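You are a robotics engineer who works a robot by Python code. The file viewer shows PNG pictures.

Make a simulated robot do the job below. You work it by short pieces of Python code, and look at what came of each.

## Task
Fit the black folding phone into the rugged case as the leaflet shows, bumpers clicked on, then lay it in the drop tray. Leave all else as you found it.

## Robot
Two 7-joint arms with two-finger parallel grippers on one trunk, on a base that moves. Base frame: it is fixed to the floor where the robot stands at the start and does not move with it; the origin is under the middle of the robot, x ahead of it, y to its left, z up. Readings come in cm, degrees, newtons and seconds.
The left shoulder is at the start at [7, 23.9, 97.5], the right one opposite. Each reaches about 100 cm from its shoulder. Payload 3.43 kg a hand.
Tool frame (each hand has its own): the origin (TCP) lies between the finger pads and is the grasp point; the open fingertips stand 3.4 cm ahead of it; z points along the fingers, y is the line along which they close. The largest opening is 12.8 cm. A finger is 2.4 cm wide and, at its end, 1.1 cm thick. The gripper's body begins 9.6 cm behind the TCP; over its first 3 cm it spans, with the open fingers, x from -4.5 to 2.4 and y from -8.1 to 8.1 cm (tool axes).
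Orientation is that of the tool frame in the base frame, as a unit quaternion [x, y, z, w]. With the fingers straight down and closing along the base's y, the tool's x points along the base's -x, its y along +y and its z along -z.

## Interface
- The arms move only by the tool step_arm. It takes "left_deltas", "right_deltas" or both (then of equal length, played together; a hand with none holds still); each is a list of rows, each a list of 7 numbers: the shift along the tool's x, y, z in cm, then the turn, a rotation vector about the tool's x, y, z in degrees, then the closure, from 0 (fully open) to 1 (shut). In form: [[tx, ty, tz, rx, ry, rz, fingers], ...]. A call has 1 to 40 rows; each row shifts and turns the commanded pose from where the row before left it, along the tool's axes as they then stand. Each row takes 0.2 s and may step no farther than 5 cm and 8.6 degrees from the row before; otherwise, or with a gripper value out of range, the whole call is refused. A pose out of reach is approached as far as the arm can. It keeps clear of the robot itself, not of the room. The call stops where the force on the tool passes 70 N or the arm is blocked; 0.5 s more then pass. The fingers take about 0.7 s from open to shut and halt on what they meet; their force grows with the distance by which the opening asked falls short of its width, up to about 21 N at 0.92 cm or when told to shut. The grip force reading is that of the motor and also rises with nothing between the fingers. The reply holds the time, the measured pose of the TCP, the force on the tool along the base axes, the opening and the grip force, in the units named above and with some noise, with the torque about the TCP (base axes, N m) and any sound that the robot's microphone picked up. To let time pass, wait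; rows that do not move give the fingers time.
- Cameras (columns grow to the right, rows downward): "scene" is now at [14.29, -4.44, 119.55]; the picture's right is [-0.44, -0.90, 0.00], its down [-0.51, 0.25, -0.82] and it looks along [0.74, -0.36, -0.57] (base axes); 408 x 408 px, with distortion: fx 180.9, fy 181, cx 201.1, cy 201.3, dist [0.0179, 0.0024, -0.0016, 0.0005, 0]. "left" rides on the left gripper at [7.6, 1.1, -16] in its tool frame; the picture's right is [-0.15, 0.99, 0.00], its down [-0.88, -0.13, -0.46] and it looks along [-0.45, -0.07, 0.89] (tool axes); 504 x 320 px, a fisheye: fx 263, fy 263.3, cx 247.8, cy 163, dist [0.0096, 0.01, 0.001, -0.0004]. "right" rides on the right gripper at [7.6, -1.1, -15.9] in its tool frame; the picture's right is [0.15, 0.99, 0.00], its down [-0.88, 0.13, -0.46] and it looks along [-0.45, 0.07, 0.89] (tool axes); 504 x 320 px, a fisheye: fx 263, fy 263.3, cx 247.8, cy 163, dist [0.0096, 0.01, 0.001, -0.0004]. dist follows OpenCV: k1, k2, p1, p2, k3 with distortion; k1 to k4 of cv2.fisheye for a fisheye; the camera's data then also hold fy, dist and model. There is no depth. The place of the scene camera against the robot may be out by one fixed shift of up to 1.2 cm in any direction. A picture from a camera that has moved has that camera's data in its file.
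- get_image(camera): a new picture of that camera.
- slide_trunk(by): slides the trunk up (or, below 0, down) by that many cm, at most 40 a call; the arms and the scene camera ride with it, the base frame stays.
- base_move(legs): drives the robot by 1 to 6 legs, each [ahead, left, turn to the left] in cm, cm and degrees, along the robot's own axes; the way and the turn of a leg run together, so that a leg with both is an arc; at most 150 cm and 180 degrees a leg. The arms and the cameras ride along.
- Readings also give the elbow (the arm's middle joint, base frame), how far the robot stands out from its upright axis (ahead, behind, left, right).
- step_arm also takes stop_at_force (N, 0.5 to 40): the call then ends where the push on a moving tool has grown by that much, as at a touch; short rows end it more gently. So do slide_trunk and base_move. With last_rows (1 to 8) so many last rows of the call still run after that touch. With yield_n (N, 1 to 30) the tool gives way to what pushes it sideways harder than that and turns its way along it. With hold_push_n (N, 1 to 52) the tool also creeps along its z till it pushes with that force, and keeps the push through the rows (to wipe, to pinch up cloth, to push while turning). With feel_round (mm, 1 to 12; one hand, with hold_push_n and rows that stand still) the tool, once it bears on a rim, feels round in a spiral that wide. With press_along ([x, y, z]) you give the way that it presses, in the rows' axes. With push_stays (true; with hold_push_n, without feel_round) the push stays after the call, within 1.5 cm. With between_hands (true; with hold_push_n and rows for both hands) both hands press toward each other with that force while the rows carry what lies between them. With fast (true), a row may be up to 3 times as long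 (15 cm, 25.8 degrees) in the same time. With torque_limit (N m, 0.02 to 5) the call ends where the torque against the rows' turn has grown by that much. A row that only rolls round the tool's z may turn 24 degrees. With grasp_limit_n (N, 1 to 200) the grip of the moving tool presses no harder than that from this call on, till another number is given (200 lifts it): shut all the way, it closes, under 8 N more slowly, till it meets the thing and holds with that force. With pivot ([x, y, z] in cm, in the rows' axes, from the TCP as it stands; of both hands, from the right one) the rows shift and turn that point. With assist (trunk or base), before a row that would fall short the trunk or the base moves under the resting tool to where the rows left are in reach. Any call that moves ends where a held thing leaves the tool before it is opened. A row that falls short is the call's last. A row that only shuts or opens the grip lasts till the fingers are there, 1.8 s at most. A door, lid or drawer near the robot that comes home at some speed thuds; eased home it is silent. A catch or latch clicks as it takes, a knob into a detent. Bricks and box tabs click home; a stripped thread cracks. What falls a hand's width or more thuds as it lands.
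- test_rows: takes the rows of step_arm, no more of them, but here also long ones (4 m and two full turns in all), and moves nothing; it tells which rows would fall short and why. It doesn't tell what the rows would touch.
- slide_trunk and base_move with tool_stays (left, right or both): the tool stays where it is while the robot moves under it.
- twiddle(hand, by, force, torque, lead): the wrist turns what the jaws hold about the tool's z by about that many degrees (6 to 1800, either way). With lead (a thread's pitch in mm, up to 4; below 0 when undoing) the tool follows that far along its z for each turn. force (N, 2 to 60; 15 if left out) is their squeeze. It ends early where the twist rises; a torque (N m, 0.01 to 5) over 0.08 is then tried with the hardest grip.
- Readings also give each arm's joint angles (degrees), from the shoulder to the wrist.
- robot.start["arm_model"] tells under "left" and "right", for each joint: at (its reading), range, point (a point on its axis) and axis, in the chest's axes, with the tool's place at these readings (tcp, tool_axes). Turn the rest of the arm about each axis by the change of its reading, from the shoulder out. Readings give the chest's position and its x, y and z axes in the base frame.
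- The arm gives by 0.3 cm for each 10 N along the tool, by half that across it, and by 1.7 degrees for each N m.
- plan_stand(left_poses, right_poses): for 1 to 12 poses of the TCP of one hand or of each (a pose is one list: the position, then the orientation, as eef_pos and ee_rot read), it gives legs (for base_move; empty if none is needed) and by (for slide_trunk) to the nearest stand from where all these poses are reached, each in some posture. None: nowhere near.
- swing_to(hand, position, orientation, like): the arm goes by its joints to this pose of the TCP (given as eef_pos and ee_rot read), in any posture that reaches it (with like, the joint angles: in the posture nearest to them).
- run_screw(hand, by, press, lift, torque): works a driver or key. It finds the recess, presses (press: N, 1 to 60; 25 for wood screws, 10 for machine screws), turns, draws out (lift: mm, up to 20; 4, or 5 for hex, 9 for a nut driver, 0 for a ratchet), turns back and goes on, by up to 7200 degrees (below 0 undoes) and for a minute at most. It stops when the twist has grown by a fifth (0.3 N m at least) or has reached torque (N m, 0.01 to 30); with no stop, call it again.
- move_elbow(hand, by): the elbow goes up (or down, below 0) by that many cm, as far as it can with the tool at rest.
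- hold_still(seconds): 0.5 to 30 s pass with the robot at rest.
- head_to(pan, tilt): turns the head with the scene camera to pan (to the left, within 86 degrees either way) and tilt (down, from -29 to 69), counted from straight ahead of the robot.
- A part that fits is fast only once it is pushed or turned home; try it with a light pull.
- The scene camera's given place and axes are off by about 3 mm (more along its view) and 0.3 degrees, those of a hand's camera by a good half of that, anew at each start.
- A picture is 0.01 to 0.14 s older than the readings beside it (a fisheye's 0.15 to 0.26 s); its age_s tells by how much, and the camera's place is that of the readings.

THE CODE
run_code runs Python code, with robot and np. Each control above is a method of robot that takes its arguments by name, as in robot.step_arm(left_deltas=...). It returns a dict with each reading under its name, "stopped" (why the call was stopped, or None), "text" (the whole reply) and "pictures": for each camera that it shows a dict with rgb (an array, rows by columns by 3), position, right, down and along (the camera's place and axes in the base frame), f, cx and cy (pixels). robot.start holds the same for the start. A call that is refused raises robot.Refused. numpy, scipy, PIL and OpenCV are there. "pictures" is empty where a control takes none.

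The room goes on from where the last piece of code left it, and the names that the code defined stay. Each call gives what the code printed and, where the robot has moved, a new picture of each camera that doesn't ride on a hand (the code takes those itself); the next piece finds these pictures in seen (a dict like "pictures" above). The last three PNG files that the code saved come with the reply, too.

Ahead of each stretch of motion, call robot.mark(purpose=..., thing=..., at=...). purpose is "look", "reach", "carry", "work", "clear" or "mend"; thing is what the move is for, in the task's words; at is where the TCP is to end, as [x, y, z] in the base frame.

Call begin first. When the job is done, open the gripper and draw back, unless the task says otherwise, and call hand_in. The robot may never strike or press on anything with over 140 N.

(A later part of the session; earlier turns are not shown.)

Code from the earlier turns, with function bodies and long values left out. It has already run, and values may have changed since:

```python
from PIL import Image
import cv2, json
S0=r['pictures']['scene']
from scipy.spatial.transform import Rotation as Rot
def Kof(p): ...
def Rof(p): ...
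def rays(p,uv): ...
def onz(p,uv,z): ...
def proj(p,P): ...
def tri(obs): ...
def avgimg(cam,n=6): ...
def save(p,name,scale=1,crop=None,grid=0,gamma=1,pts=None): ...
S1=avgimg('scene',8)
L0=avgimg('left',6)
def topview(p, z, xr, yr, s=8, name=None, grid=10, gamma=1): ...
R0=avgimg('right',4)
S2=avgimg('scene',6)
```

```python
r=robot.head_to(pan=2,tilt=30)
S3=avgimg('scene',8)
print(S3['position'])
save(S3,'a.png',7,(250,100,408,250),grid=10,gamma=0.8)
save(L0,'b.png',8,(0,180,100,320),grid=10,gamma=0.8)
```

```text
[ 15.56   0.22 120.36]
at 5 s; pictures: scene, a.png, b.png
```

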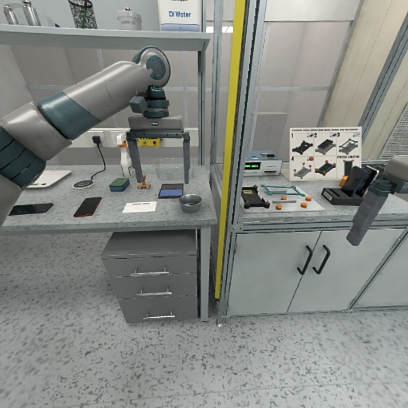

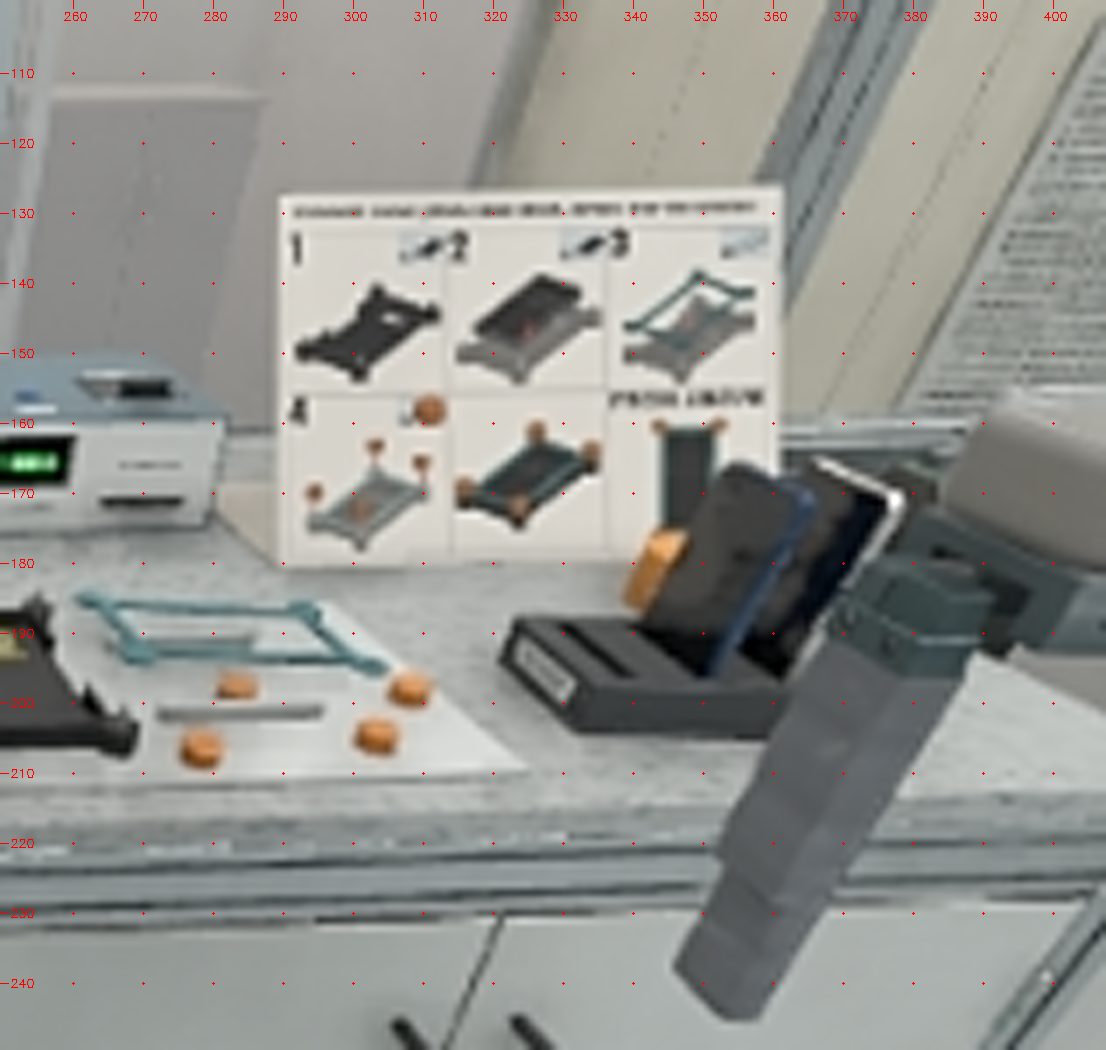

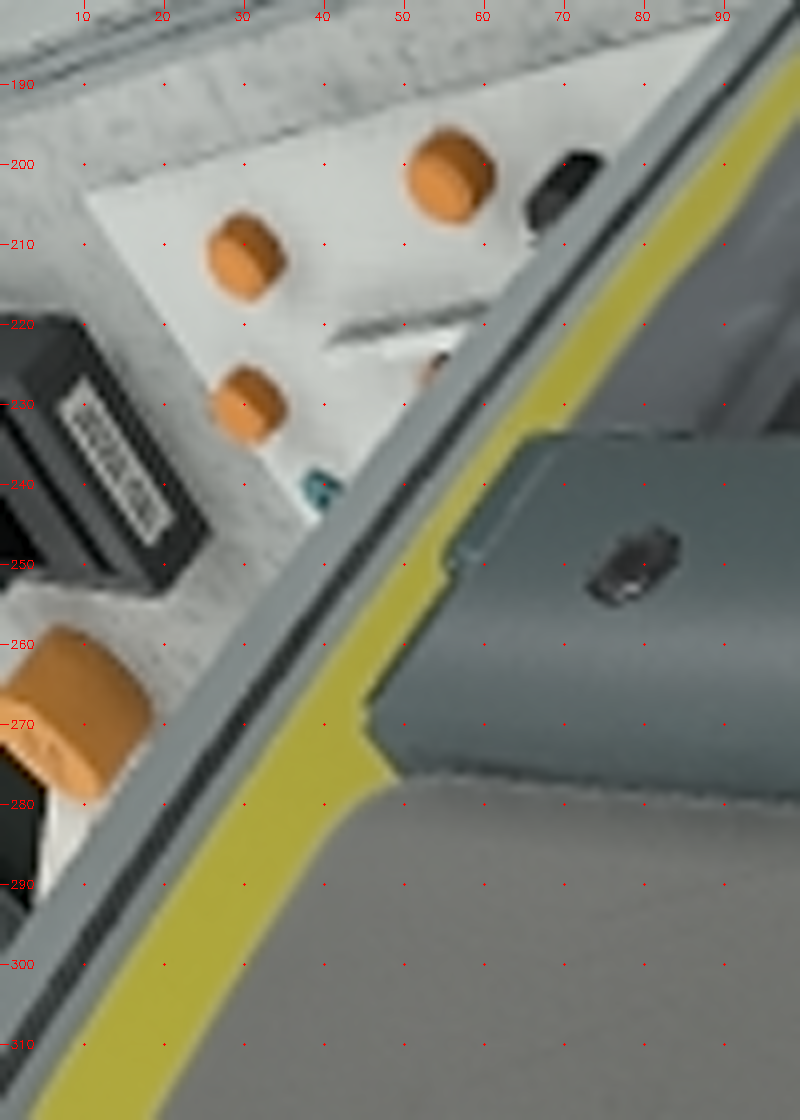

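```python
save(S3,'a.png',8,(0,150,130,240),grid=10,gamma=0.8)
save(S3,'b.png',3,grid=20)
save(S0,'c.png',12,(200,115,290,185),grid=10,gamma=0.7)
```

```text
at 5 s; pictures: a.png, b.png, c.png
```

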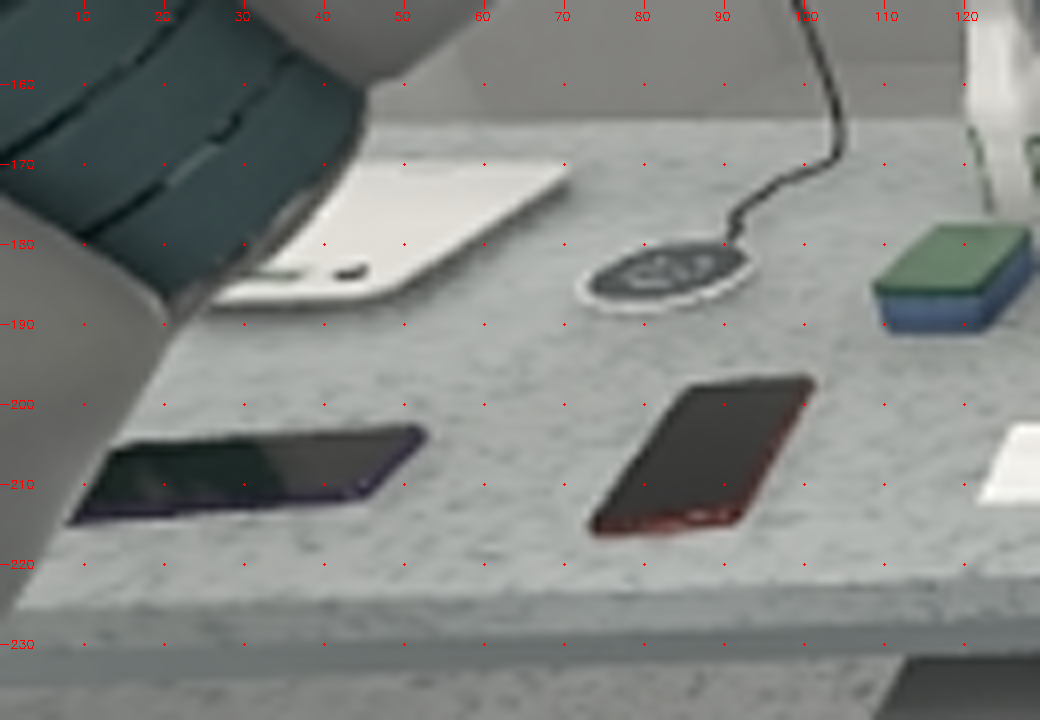

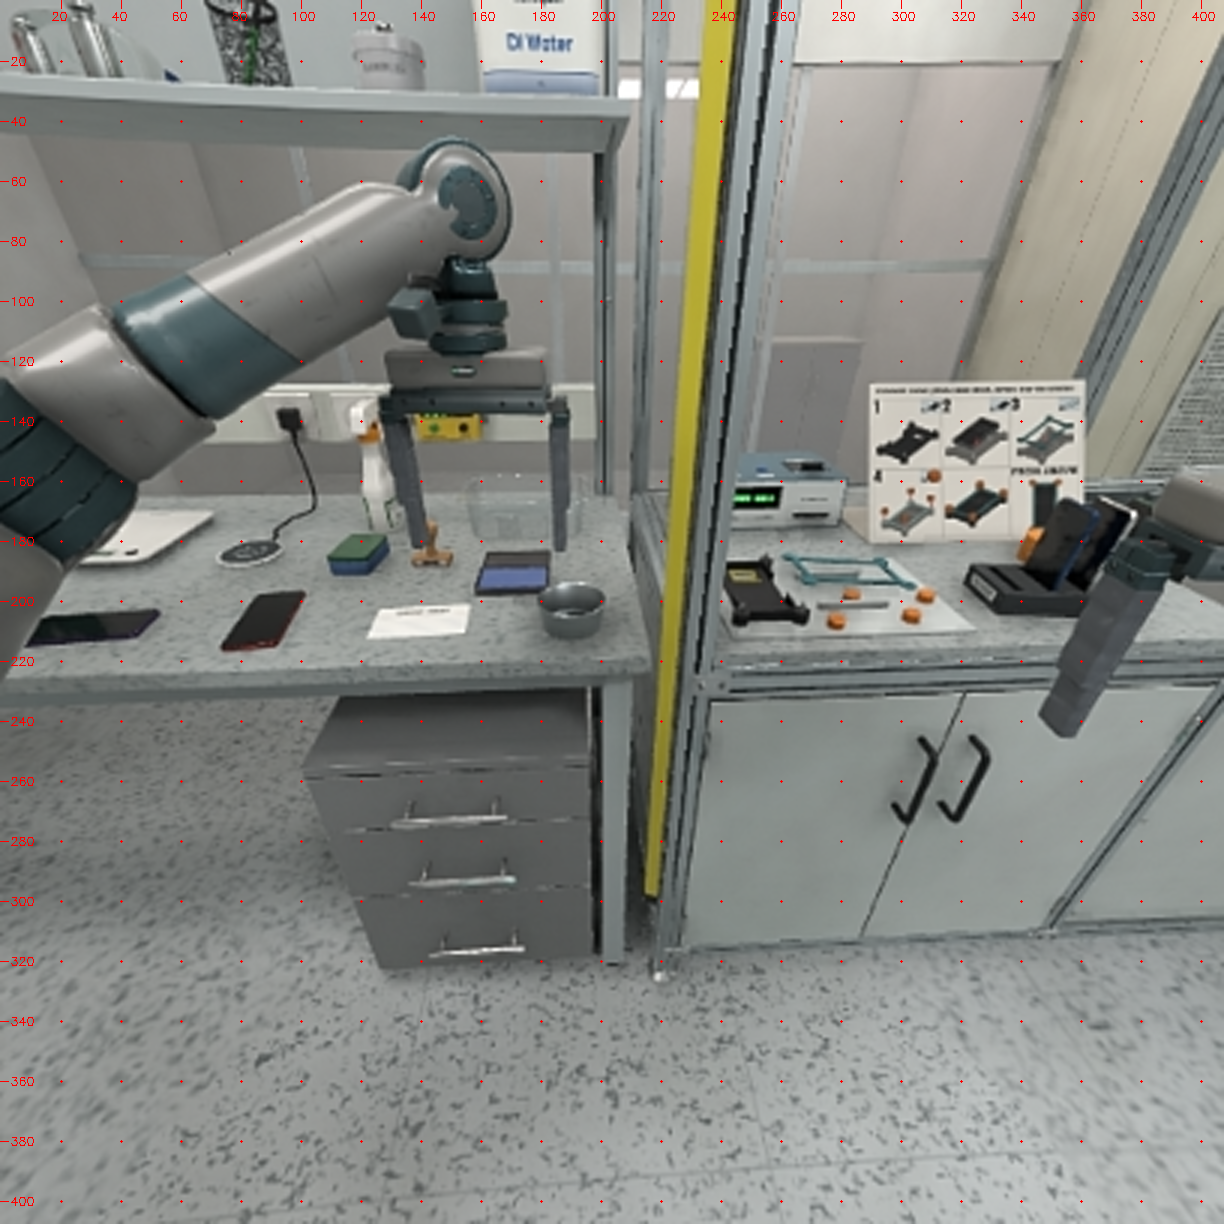

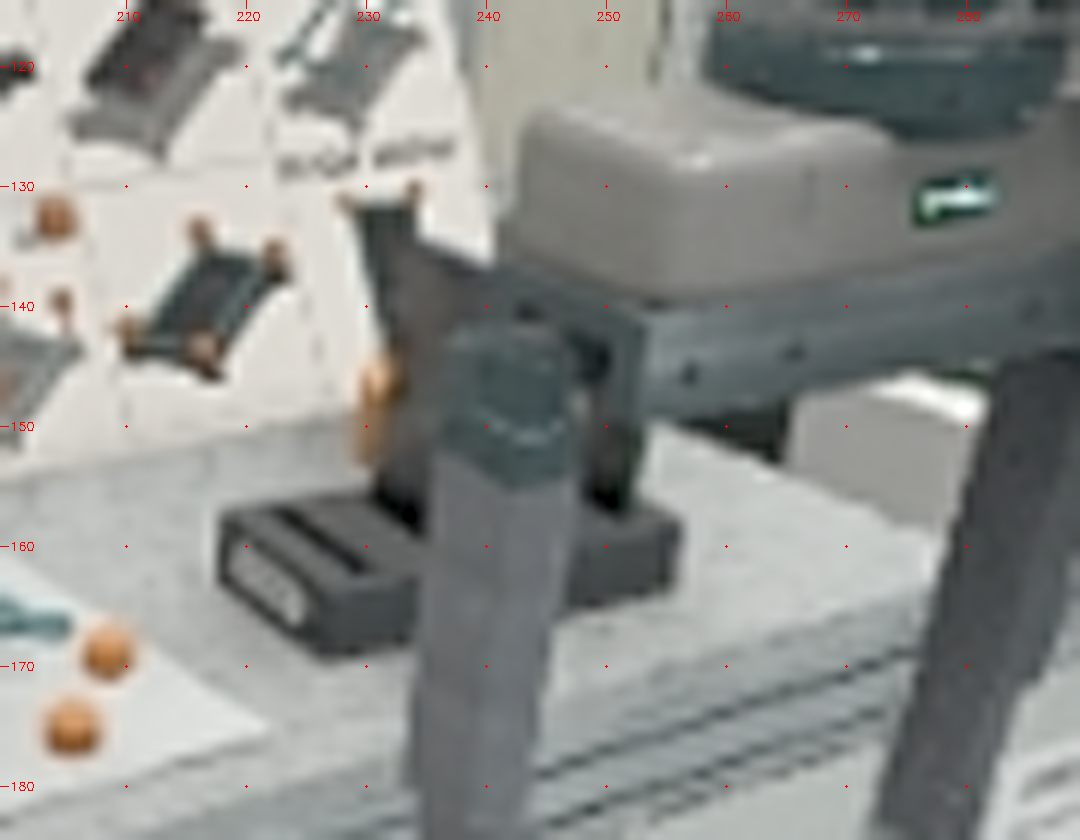

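```python
print(tri([(S3,(219.7,325)),(S1,(258,316)),(S0,(166,307.5)),(L0,(197.5,80)),(R0,(300,125))]))
# corner bracket of post at bench height
print(tri([(S3,(235,228)),(S1,(301,226)),(S0,(152,212)),(L0,(139,128))]))
print('right bench front edge',onz(S3,[(245,218),(290,216.5),(350,214),(400,213)],81))
print('left bench front edge',onz(S3,[(10,225.5),(100,223),(210,218.5)],81.3))
print('rack base',onz(S3,[(321,194),(332,204),(359,205)],81), onz(S0,[(217.5,163),(227.5,169.5),(255.5,163)],81))
print('leaflet',onz(S3,[(289,180.5),(338,179.5)],81))
r=robot.get_image(camera='left');print([k for k in r]);print(r['text'])
```

```text
(array([72.44, -9.52,  1.49]), [array([1.4, 0.6]), array([0.7, 0.9]), array([1., 0.]), array([1.8, 1.6]), array([2.7, 0.4])])
(array([69.42, -9.9 , 76.86]), [array([-1.8,  1.5]), array([-2.8,  0. ]), array([-3.2,  3.5]), array([-15.9,   9.9])])
right bench front edge [[ 71.2  -14.1   81.  ]
 [ 72.74 -31.07  81.  ]
 [ 75.17 -54.14  81.  ]
 [ 76.47 -72.81  81.  ]]
left bench front edge [[63.64 67.54 81.3 ]
 [65.98 37.9  81.3 ]
 [70.02 -1.08 81.3 ]]
rack base [[ 91.33 -51.97  81.  ]
 [ 82.45 -51.75  81.  ]
 [ 81.96 -62.04  81.  ]] [[ 92.04 -52.21  81.  ]
 [ 82.87 -52.59  81.  ]
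 [ 83.1  -70.29  81.  ]]
leaflet [[106.44 -43.36  81.  ]
 [108.3  -69.51  81.  ]]
['stopped', 'text', 'taken', 'pictures']
taken
at 5 s; pictures: none, as the robot has not moved
```

```python
from scipy.spatial.transform import Slerp
from scipy.interpolate import CubicSpline
last=dict(robot.start)
CMD={h:[np.array(robot.start[h+'_eef_pos'],float),Rot.from_quat(robot.start[h+'_ee_rot']),0.0] for h in('left','right')}
def upd(r):
    global last
    last.update({k:v for k,v in r.items() if k!='pictures'}); return r
def meas(h): return np.array(last[h+'_eef_pos'],float),Rot.from_quat(last[h+'_ee_rot'])
def resync(h):
    p,R=meas(h);CMD[h][0]=p;CMD[h][1]=R
RD=Rot.from_quat([0,1,0,0])
def ori(yaw=0,pitch=0,roll=0):
    # yaw about z (left +); pitch: fingers lean ahead (+); roll: fingers lean to the left (+)
    return Rot.from_euler('z',yaw,degrees=True)*Rot.from_euler('x',roll,degrees=True)*Rot.from_euler('y',-pitch,degrees=True)*RD
def gclo(gap): return float(np.clip(1-gap/12.8,0,1))
def path(h,wps,v=3.5,w=7.0,ease=True,blend=True,n=None):
    p0,R0_,g0=CMD[h]
    P=[p0];Rs=[R0_];G=[g0]
    for wp in wps:
        p,R,g=(list(wp)+[None,None])[:3]
        P.append(np.array(p,float) if p is not None else P[-1]);Rs.append(R if R is not None else Rs[-1]);G.append(g if g is not None else G[-1])
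    T=[0]
    for i in range(1,len(P)):
        T.append(T[-1]+max(np.linalg.norm(P[i]-P[i-1])/v,np.degrees((Rs[i-1].inv()*Rs[i]).magnitude())/w,1e-3))
    T=np.array(T);P=np.array(P)
    N=n or max(1,int(np.ceil(T[-1]+(1.5 if ease and T[-1]>1.5 else 0))))
    if ease and N>=4:
        sp=np.ones(N);sp[0]=sp[-1]=0.4;sp[1]=sp[-2]=0.85
    else: sp=np.ones(N)
    t=np.cumsum(sp)/sp.sum()*T[-1];t[-1]=T[-1]
    sl=Slerp(T,Rot.concatenate(Rs));out=[]
    for ti in t:
        if blend and len(P)>2:
            b=min(1.0,ti,T[-1]-ti);ts=np.linspace(ti-b,ti+b,9)
        else: ts=np.array([ti])
        p=np.array([np.interp(ts,T,P[:,k]).mean() for k in range(3)])
        out.append((p,sl(np.clip(ti,0,T[-1])),float(np.interp(ti,T,G))))
    return out
def torows(h,poses):
    p,R,g=CMD[h];rows=[]
    for q,S,gg in poses:
        rows.append([*map(float,R.inv().apply(q-p)),*map(float,np.degrees((R.inv()*S).as_rotvec())),float(gg)]);p,R=q,S
    return rows
def brief(r,h):
    ks=[h+'_eef_pos',h+'_ft_force',h+'_torque',h+'_finger_gap',h+'_grip_force',h+'_joint angles',h+'_elbow']
    print('t',r.get('clock'),'stopped:',r['stopped'],'|',' '.join('%s=%s'%(k[len(h)+1:],r.get(k)) for k in ks))
    known=('clock','left_','right_','trunk travel','robot x','stands out','chest ','head pan')
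    for l in r['text'].split('\n'):
        if not l.startswith(known) or 'mean' in l: print('   >',l)
def go(h,wps,v=3.5,w=7.0,hold=0,ease=True,blend=True,n=None,quiet=False,**kw):
    poses=path(h,wps,v,w,ease,blend,n);poses+= [poses[-1]]*hold
    r=upd(robot.step_arm(**{h+'_deltas':torows(h,poses)},**kw))
    if r['stopped'] or 'hold_push_n' in kw or 'yield_n' in kw:
        resync(h);CMD[h][2]=poses[-1][2]
    else: CMD[h]=list(poses[-1])
    if not quiet:
        brief(r,h);p,R=meas(h);print('   err',p-poses[-1][0],np.degrees((R*poses[-1][1].inv()).as_rotvec()))
    return r
def test(h,wps,v=3.5,w=7.0):
    r=robot.test_rows(**{h+'_deltas':torows(h,path(h,wps,v,w))});print(r['text']);return r
AM=robot.start['arm_model']
def fk(h,q,chest=None,axes=None):
    m=AM[h];pts=np.array(m['point']+[m['tcp']],float);ax=np.array(m['axis'],float);Rt=np.array(m['tool_axes'],float).T
    for i in range(7):
        Rr=Rot.from_rotvec(ax[i]/np.linalg.norm(ax[i])*np.radians(q[i]-m['at'][i])).as_matrix()
        pts[i+1:]=(pts[i+1:]-pts[i])@Rr.T+pts[i];ax[i+1:]=ax[i+1:]@Rr.T;Rt=Rr@Rt
    c=np.array(last['chest position'] if chest is None else chest,float);A=np.array(last['chest axes'] if axes is None else axes,float).T
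    return pts@A.T+c,A@Rt
print(fk('left',last['left_joint angles']))
test('left',[([52,16,102],ori(0,35),0)])
```

```text
(array([[  6.99,  16.29,  97.51],
       [  6.99,  23.9 ,  97.52],
       [ 18.4 ,  28.72, 100.96],
       [ 45.87,  37.05, 110.22],
       [ 53.57,  30.66, 115.37],
       [ 64.43,  13.04, 125.14],
       [ 64.45,  13.04, 119.64],
       [ 64.51,  13.05, 101.54]]), array([[-1., -0.,  0.],
       [-0.,  1.,  0.],
       [-0.,  0., -1.]]))
every row is in reach
at 5 s; pictures: scene
```

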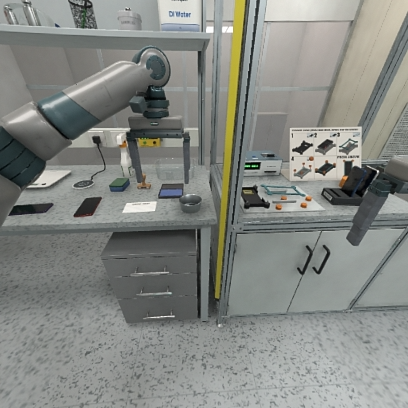

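```python
robot.mark(purpose='reach',thing='black folding phone',at=[52,16,102])
r=go('left',[([52,16,102],ori(0,35),0)])
print(r['stands out'])
L1=avgimg('left',3);S4=avgimg('scene',3)
save(L1,'a.png',2.5,grid=20);save(S4,'b.png',3,grid=20)
```

```text
t 7.6 stopped: None | eef_pos=[51.78, 15.96, 101.97] ft_force=[0.4, -0.2, -0.1] torque=[-0.01, 0.01, -0.01] finger_gap=12.77 grip_force=0.0 joint angles=[120.2, 40.8, -80.8, 128.7, 90.8, -96.7, 87.7] elbow=[36.49, 49.56, 115.18]
   > left joints allow a turn about the tool's z of: [260.0, -80.0]
   err [-0.22 -0.04 -0.03] [-0.18 -0.02 -0.18]
[54.8, 29.9, 56.8, 69.3]
at 8 s; pictures: scene, a.png, b.png
```

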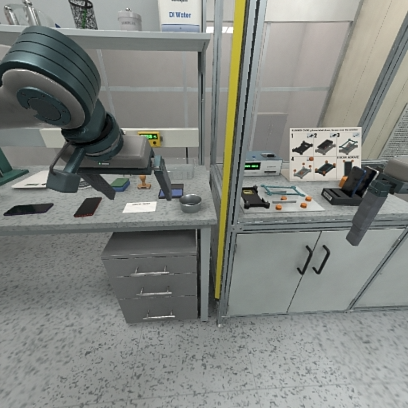

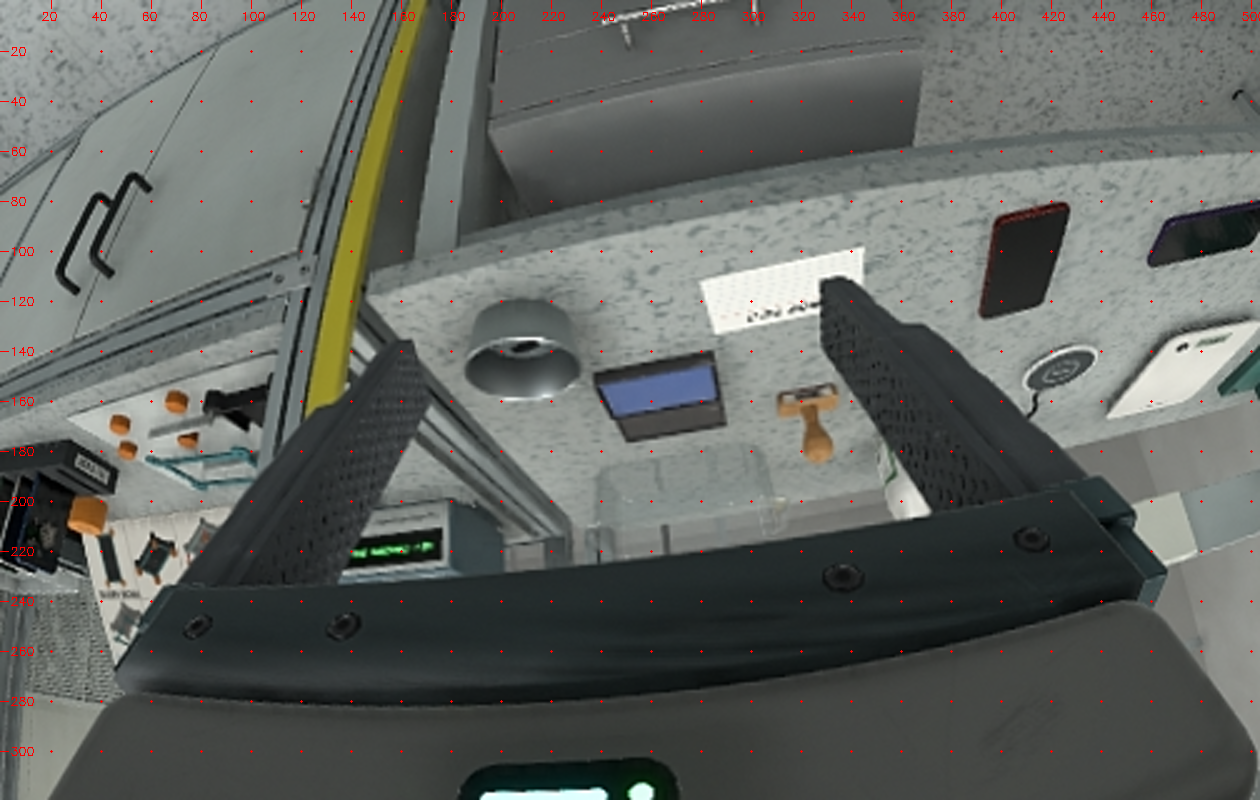

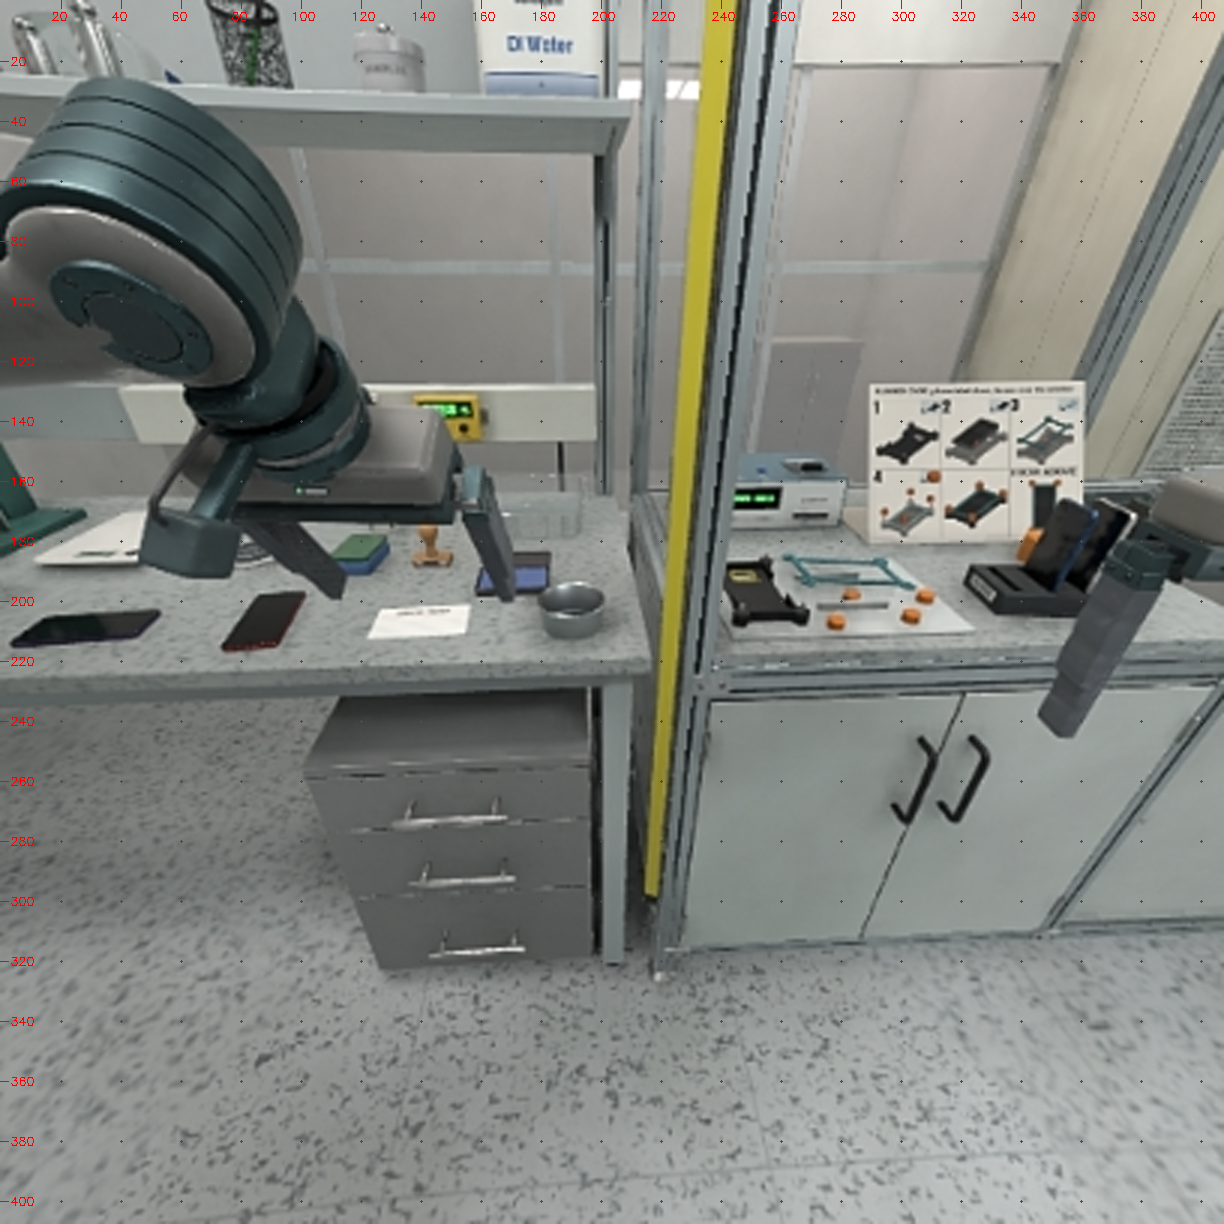

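```python
L1=avgimg('left',8)
save(L1,'a.png',9,(0,140,120,260),grid=10,gamma=0.6)
```

```text
at 8 s; pictures: a.png
```

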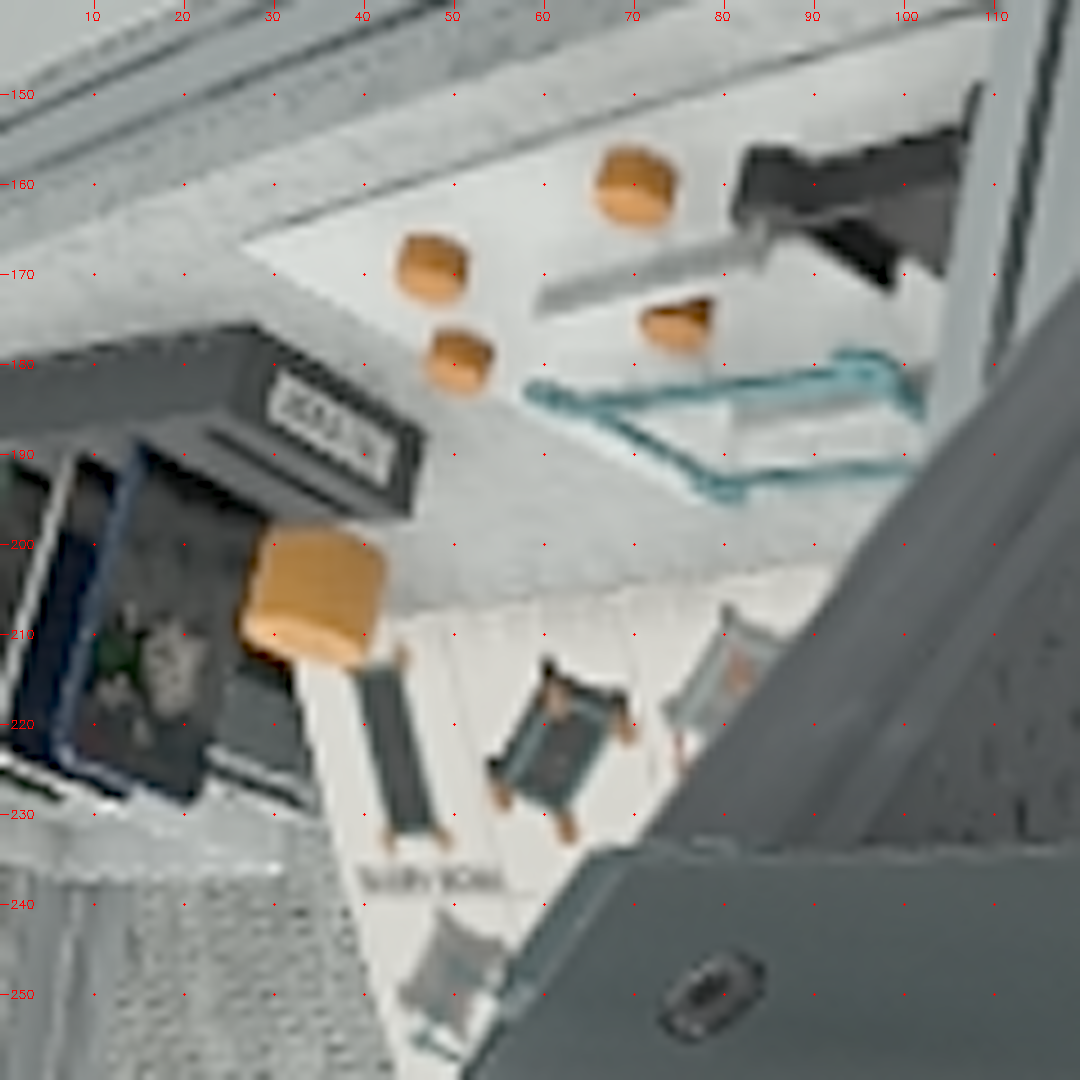

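```python
robot.mark(purpose='reach',thing='black folding phone',at=[70,-50,102])
r=upd(robot.base_move(legs=[[16.5,-71,5.3]]))
print(r['text'])
resync('left');resync('right')
S5=avgimg('scene',8);L2=avgimg('left',8)
save(S5,'a.png',3,grid=20);save(L2,'b.png',2.5,grid=20)
```

```text
clock: 11.7
left_eef_pos: [69.87, -49.64, 101.97]
left_ee_rot: [-0.044, 0.953, 0.012, 0.301]
left_ft_force: [-0.4, 0.3, -0.5]
left_torque: [-0.03, 0.0, 0.01]
left_finger_gap: 12.77
left_grip_force: 0.0
left_joint angles: [120.3, 40.8, -80.8, 128.7, 90.9, -96.8, 87.8]
left_elbow: [51.8, -18.11, 115.3]
right_eef_pos: [69.75, -104.14, 96.22]
right_ee_rot: [-0.048, 0.999, -0.001, -0.001]
right_ft_force: [0.2, -0.3, 0.3]
right_torque: [-0.03, -0.01, -0.01]
right_finger_gap: 12.8
right_grip_force: 0.0
right_joint angles: [107.0, 64.7, -73.4, 114.8, -68.4, 115.2, -124.0]
right_elbow: [52.65, -129.16, 104.78]
trunk travel left (down, up): [-45.5, 48.5]
robot x, y, heading: [19.93, -70.32, 5.6]
stands out: [54.8, 29.9, 56.8, 69.2]
chest position: [20.07, -70.41, 97.47]
chest axes: [[0.9956, 0.0941, -0.0032], [-0.0941, 0.9956, 0.0001], [0.0032, 0.0002, 1.0]]
head pan, tilt: [2.0, 30.0]
at 12 s; pictures: scene, a.png, b.png
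```

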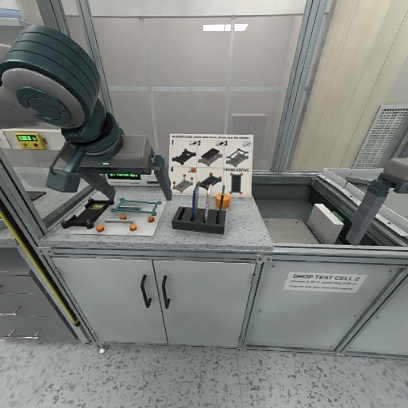

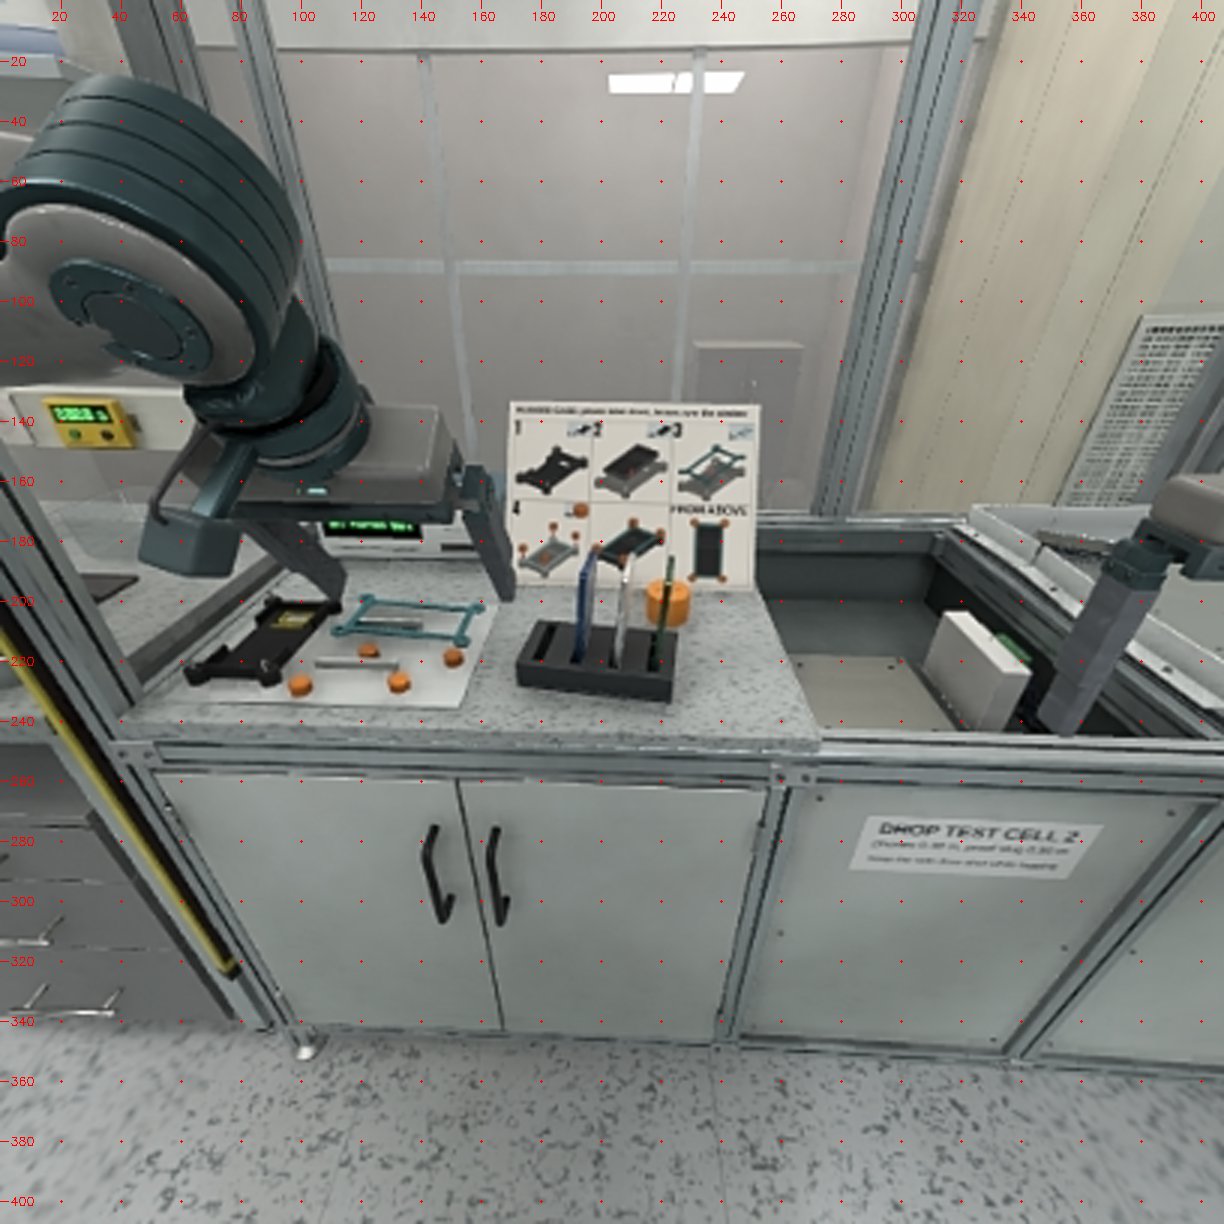

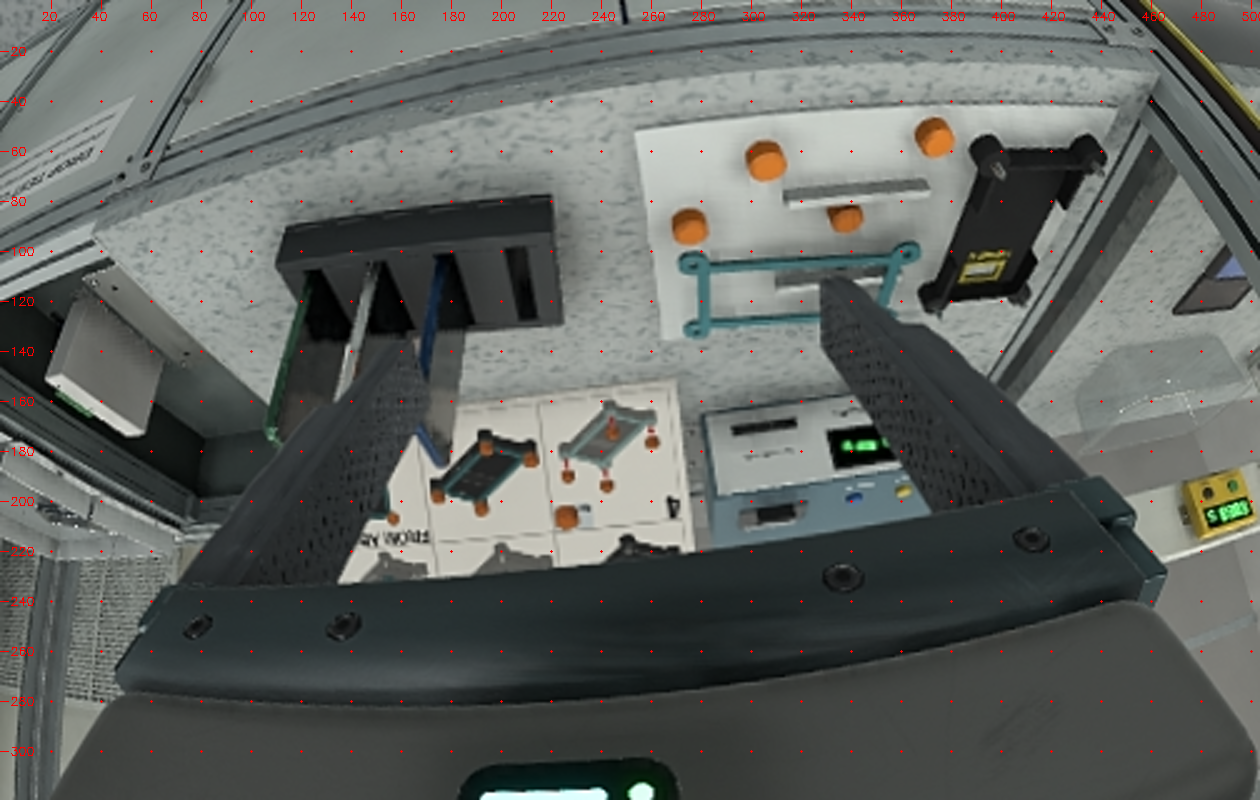

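```python
save(S5,'c.png',11,(160,125,260,235),gamma=1)
robot.mark(purpose='look',thing='black folding phone and drop tray',at=[70,-50,102])
r=upd(robot.head_to(pan=-62,tilt=28))
S6=avgimg('scene',8);R2=avgimg('right',4)
save(S6,'a.png',3,grid=20);save(R2,'b.png',2.5,grid=20)
```

```text
at 13 s; pictures: scene, c.png, a.png, b.png
```

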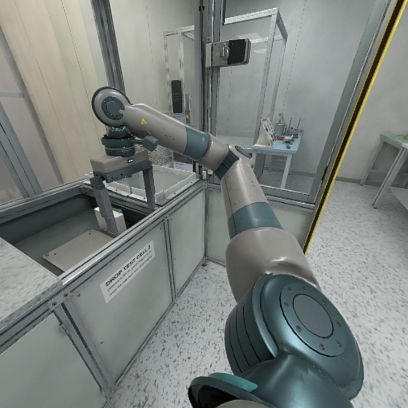

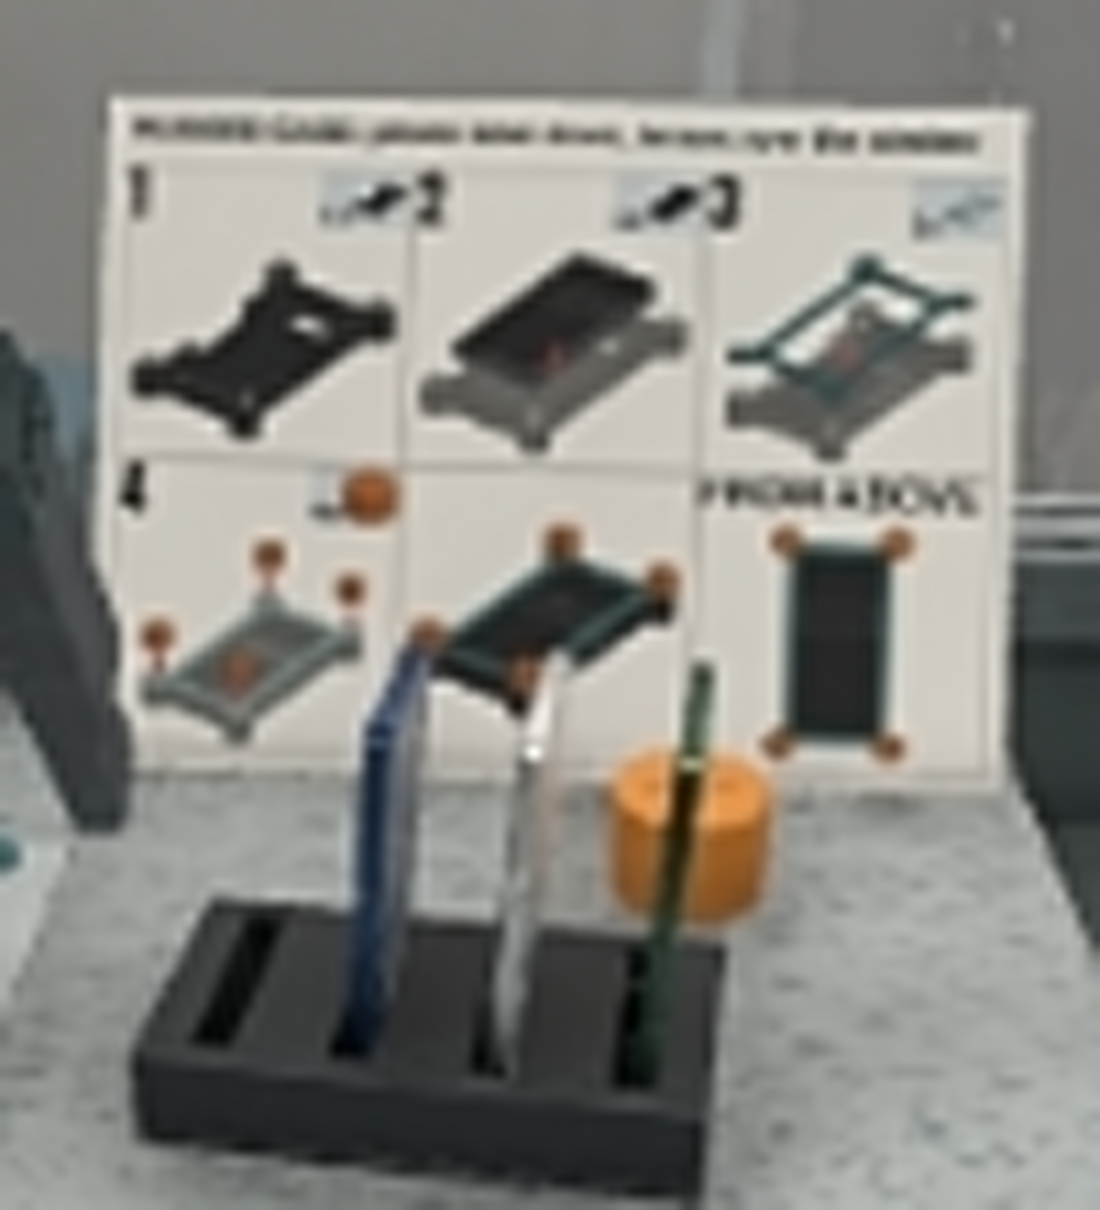

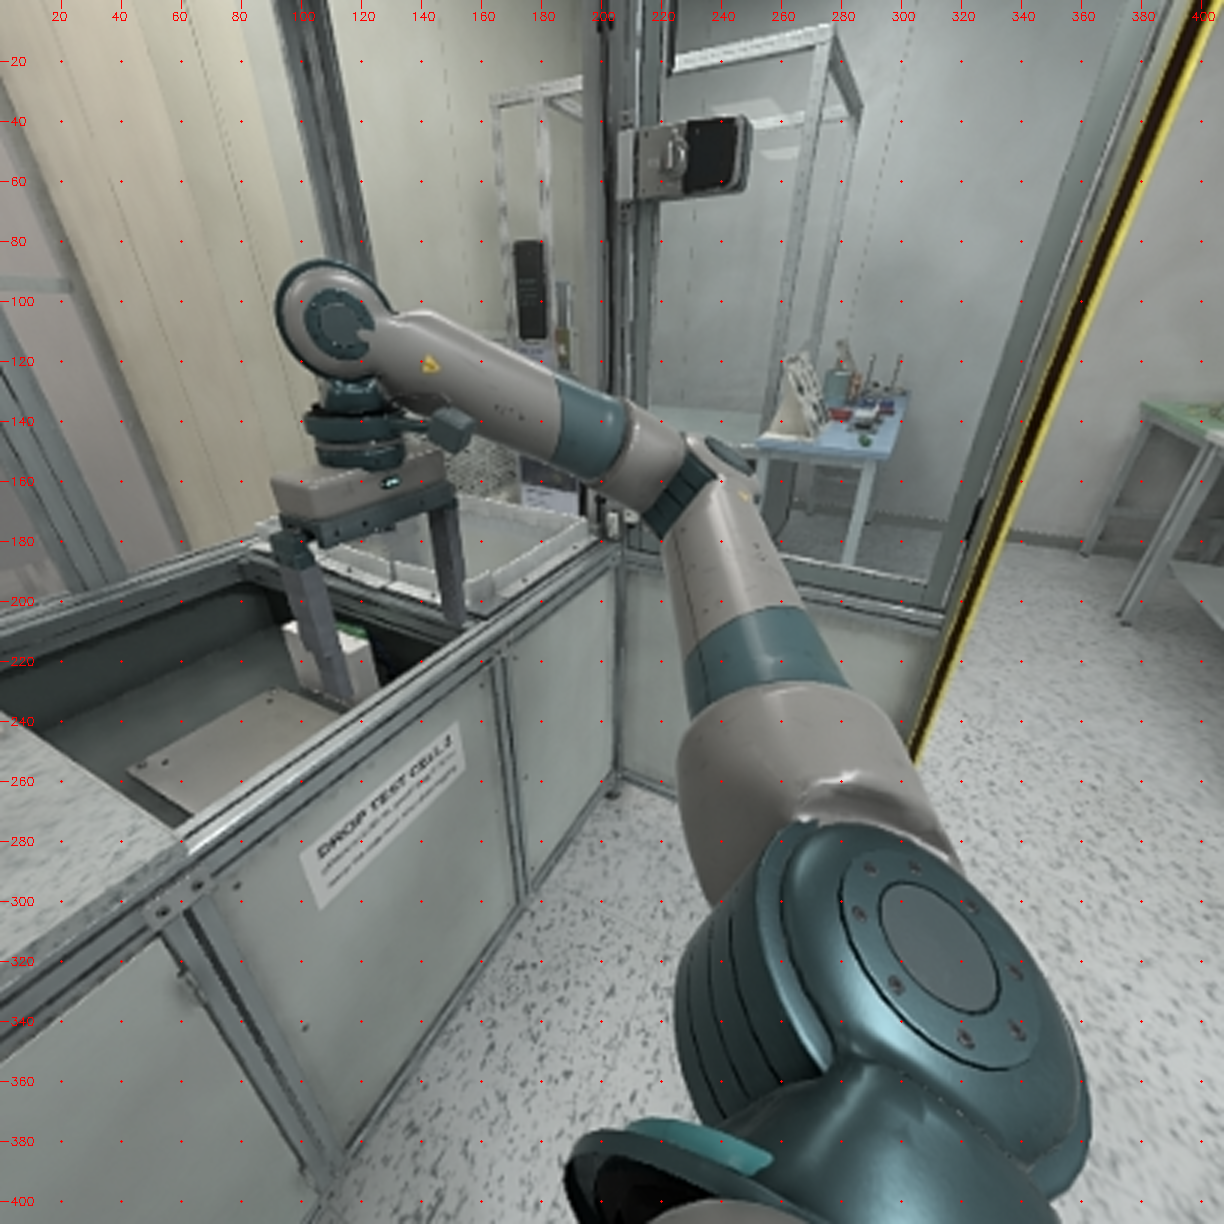

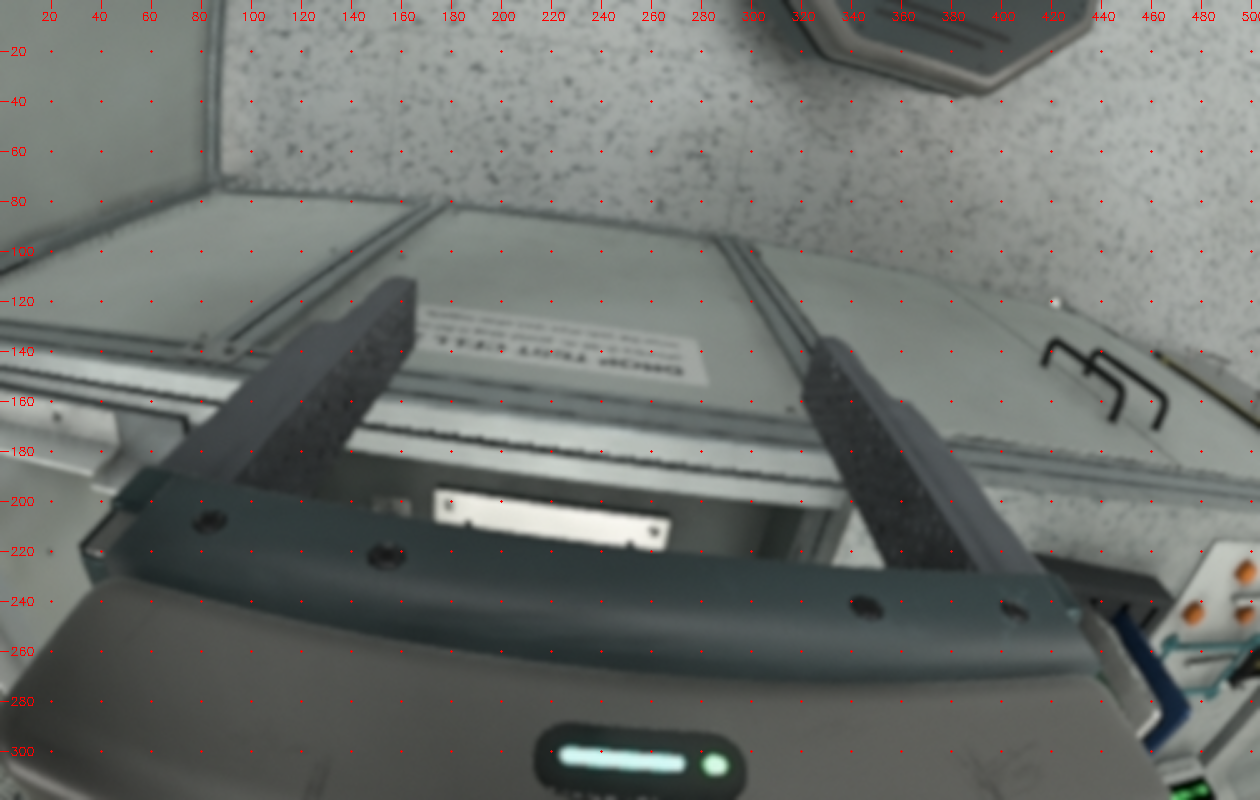

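```python
save(S6,'a.png',9,(75,150,205,240),grid=10,gamma=0.9)
save(S5,'b.png',11,(305,155,408,250),grid=10,gamma=0.9)
save(S2,'c.png',10,(195,50,310,160),grid=10,gamma=0.8)
```

```text
at 13 s; pictures: a.png, b.png, c.png
```

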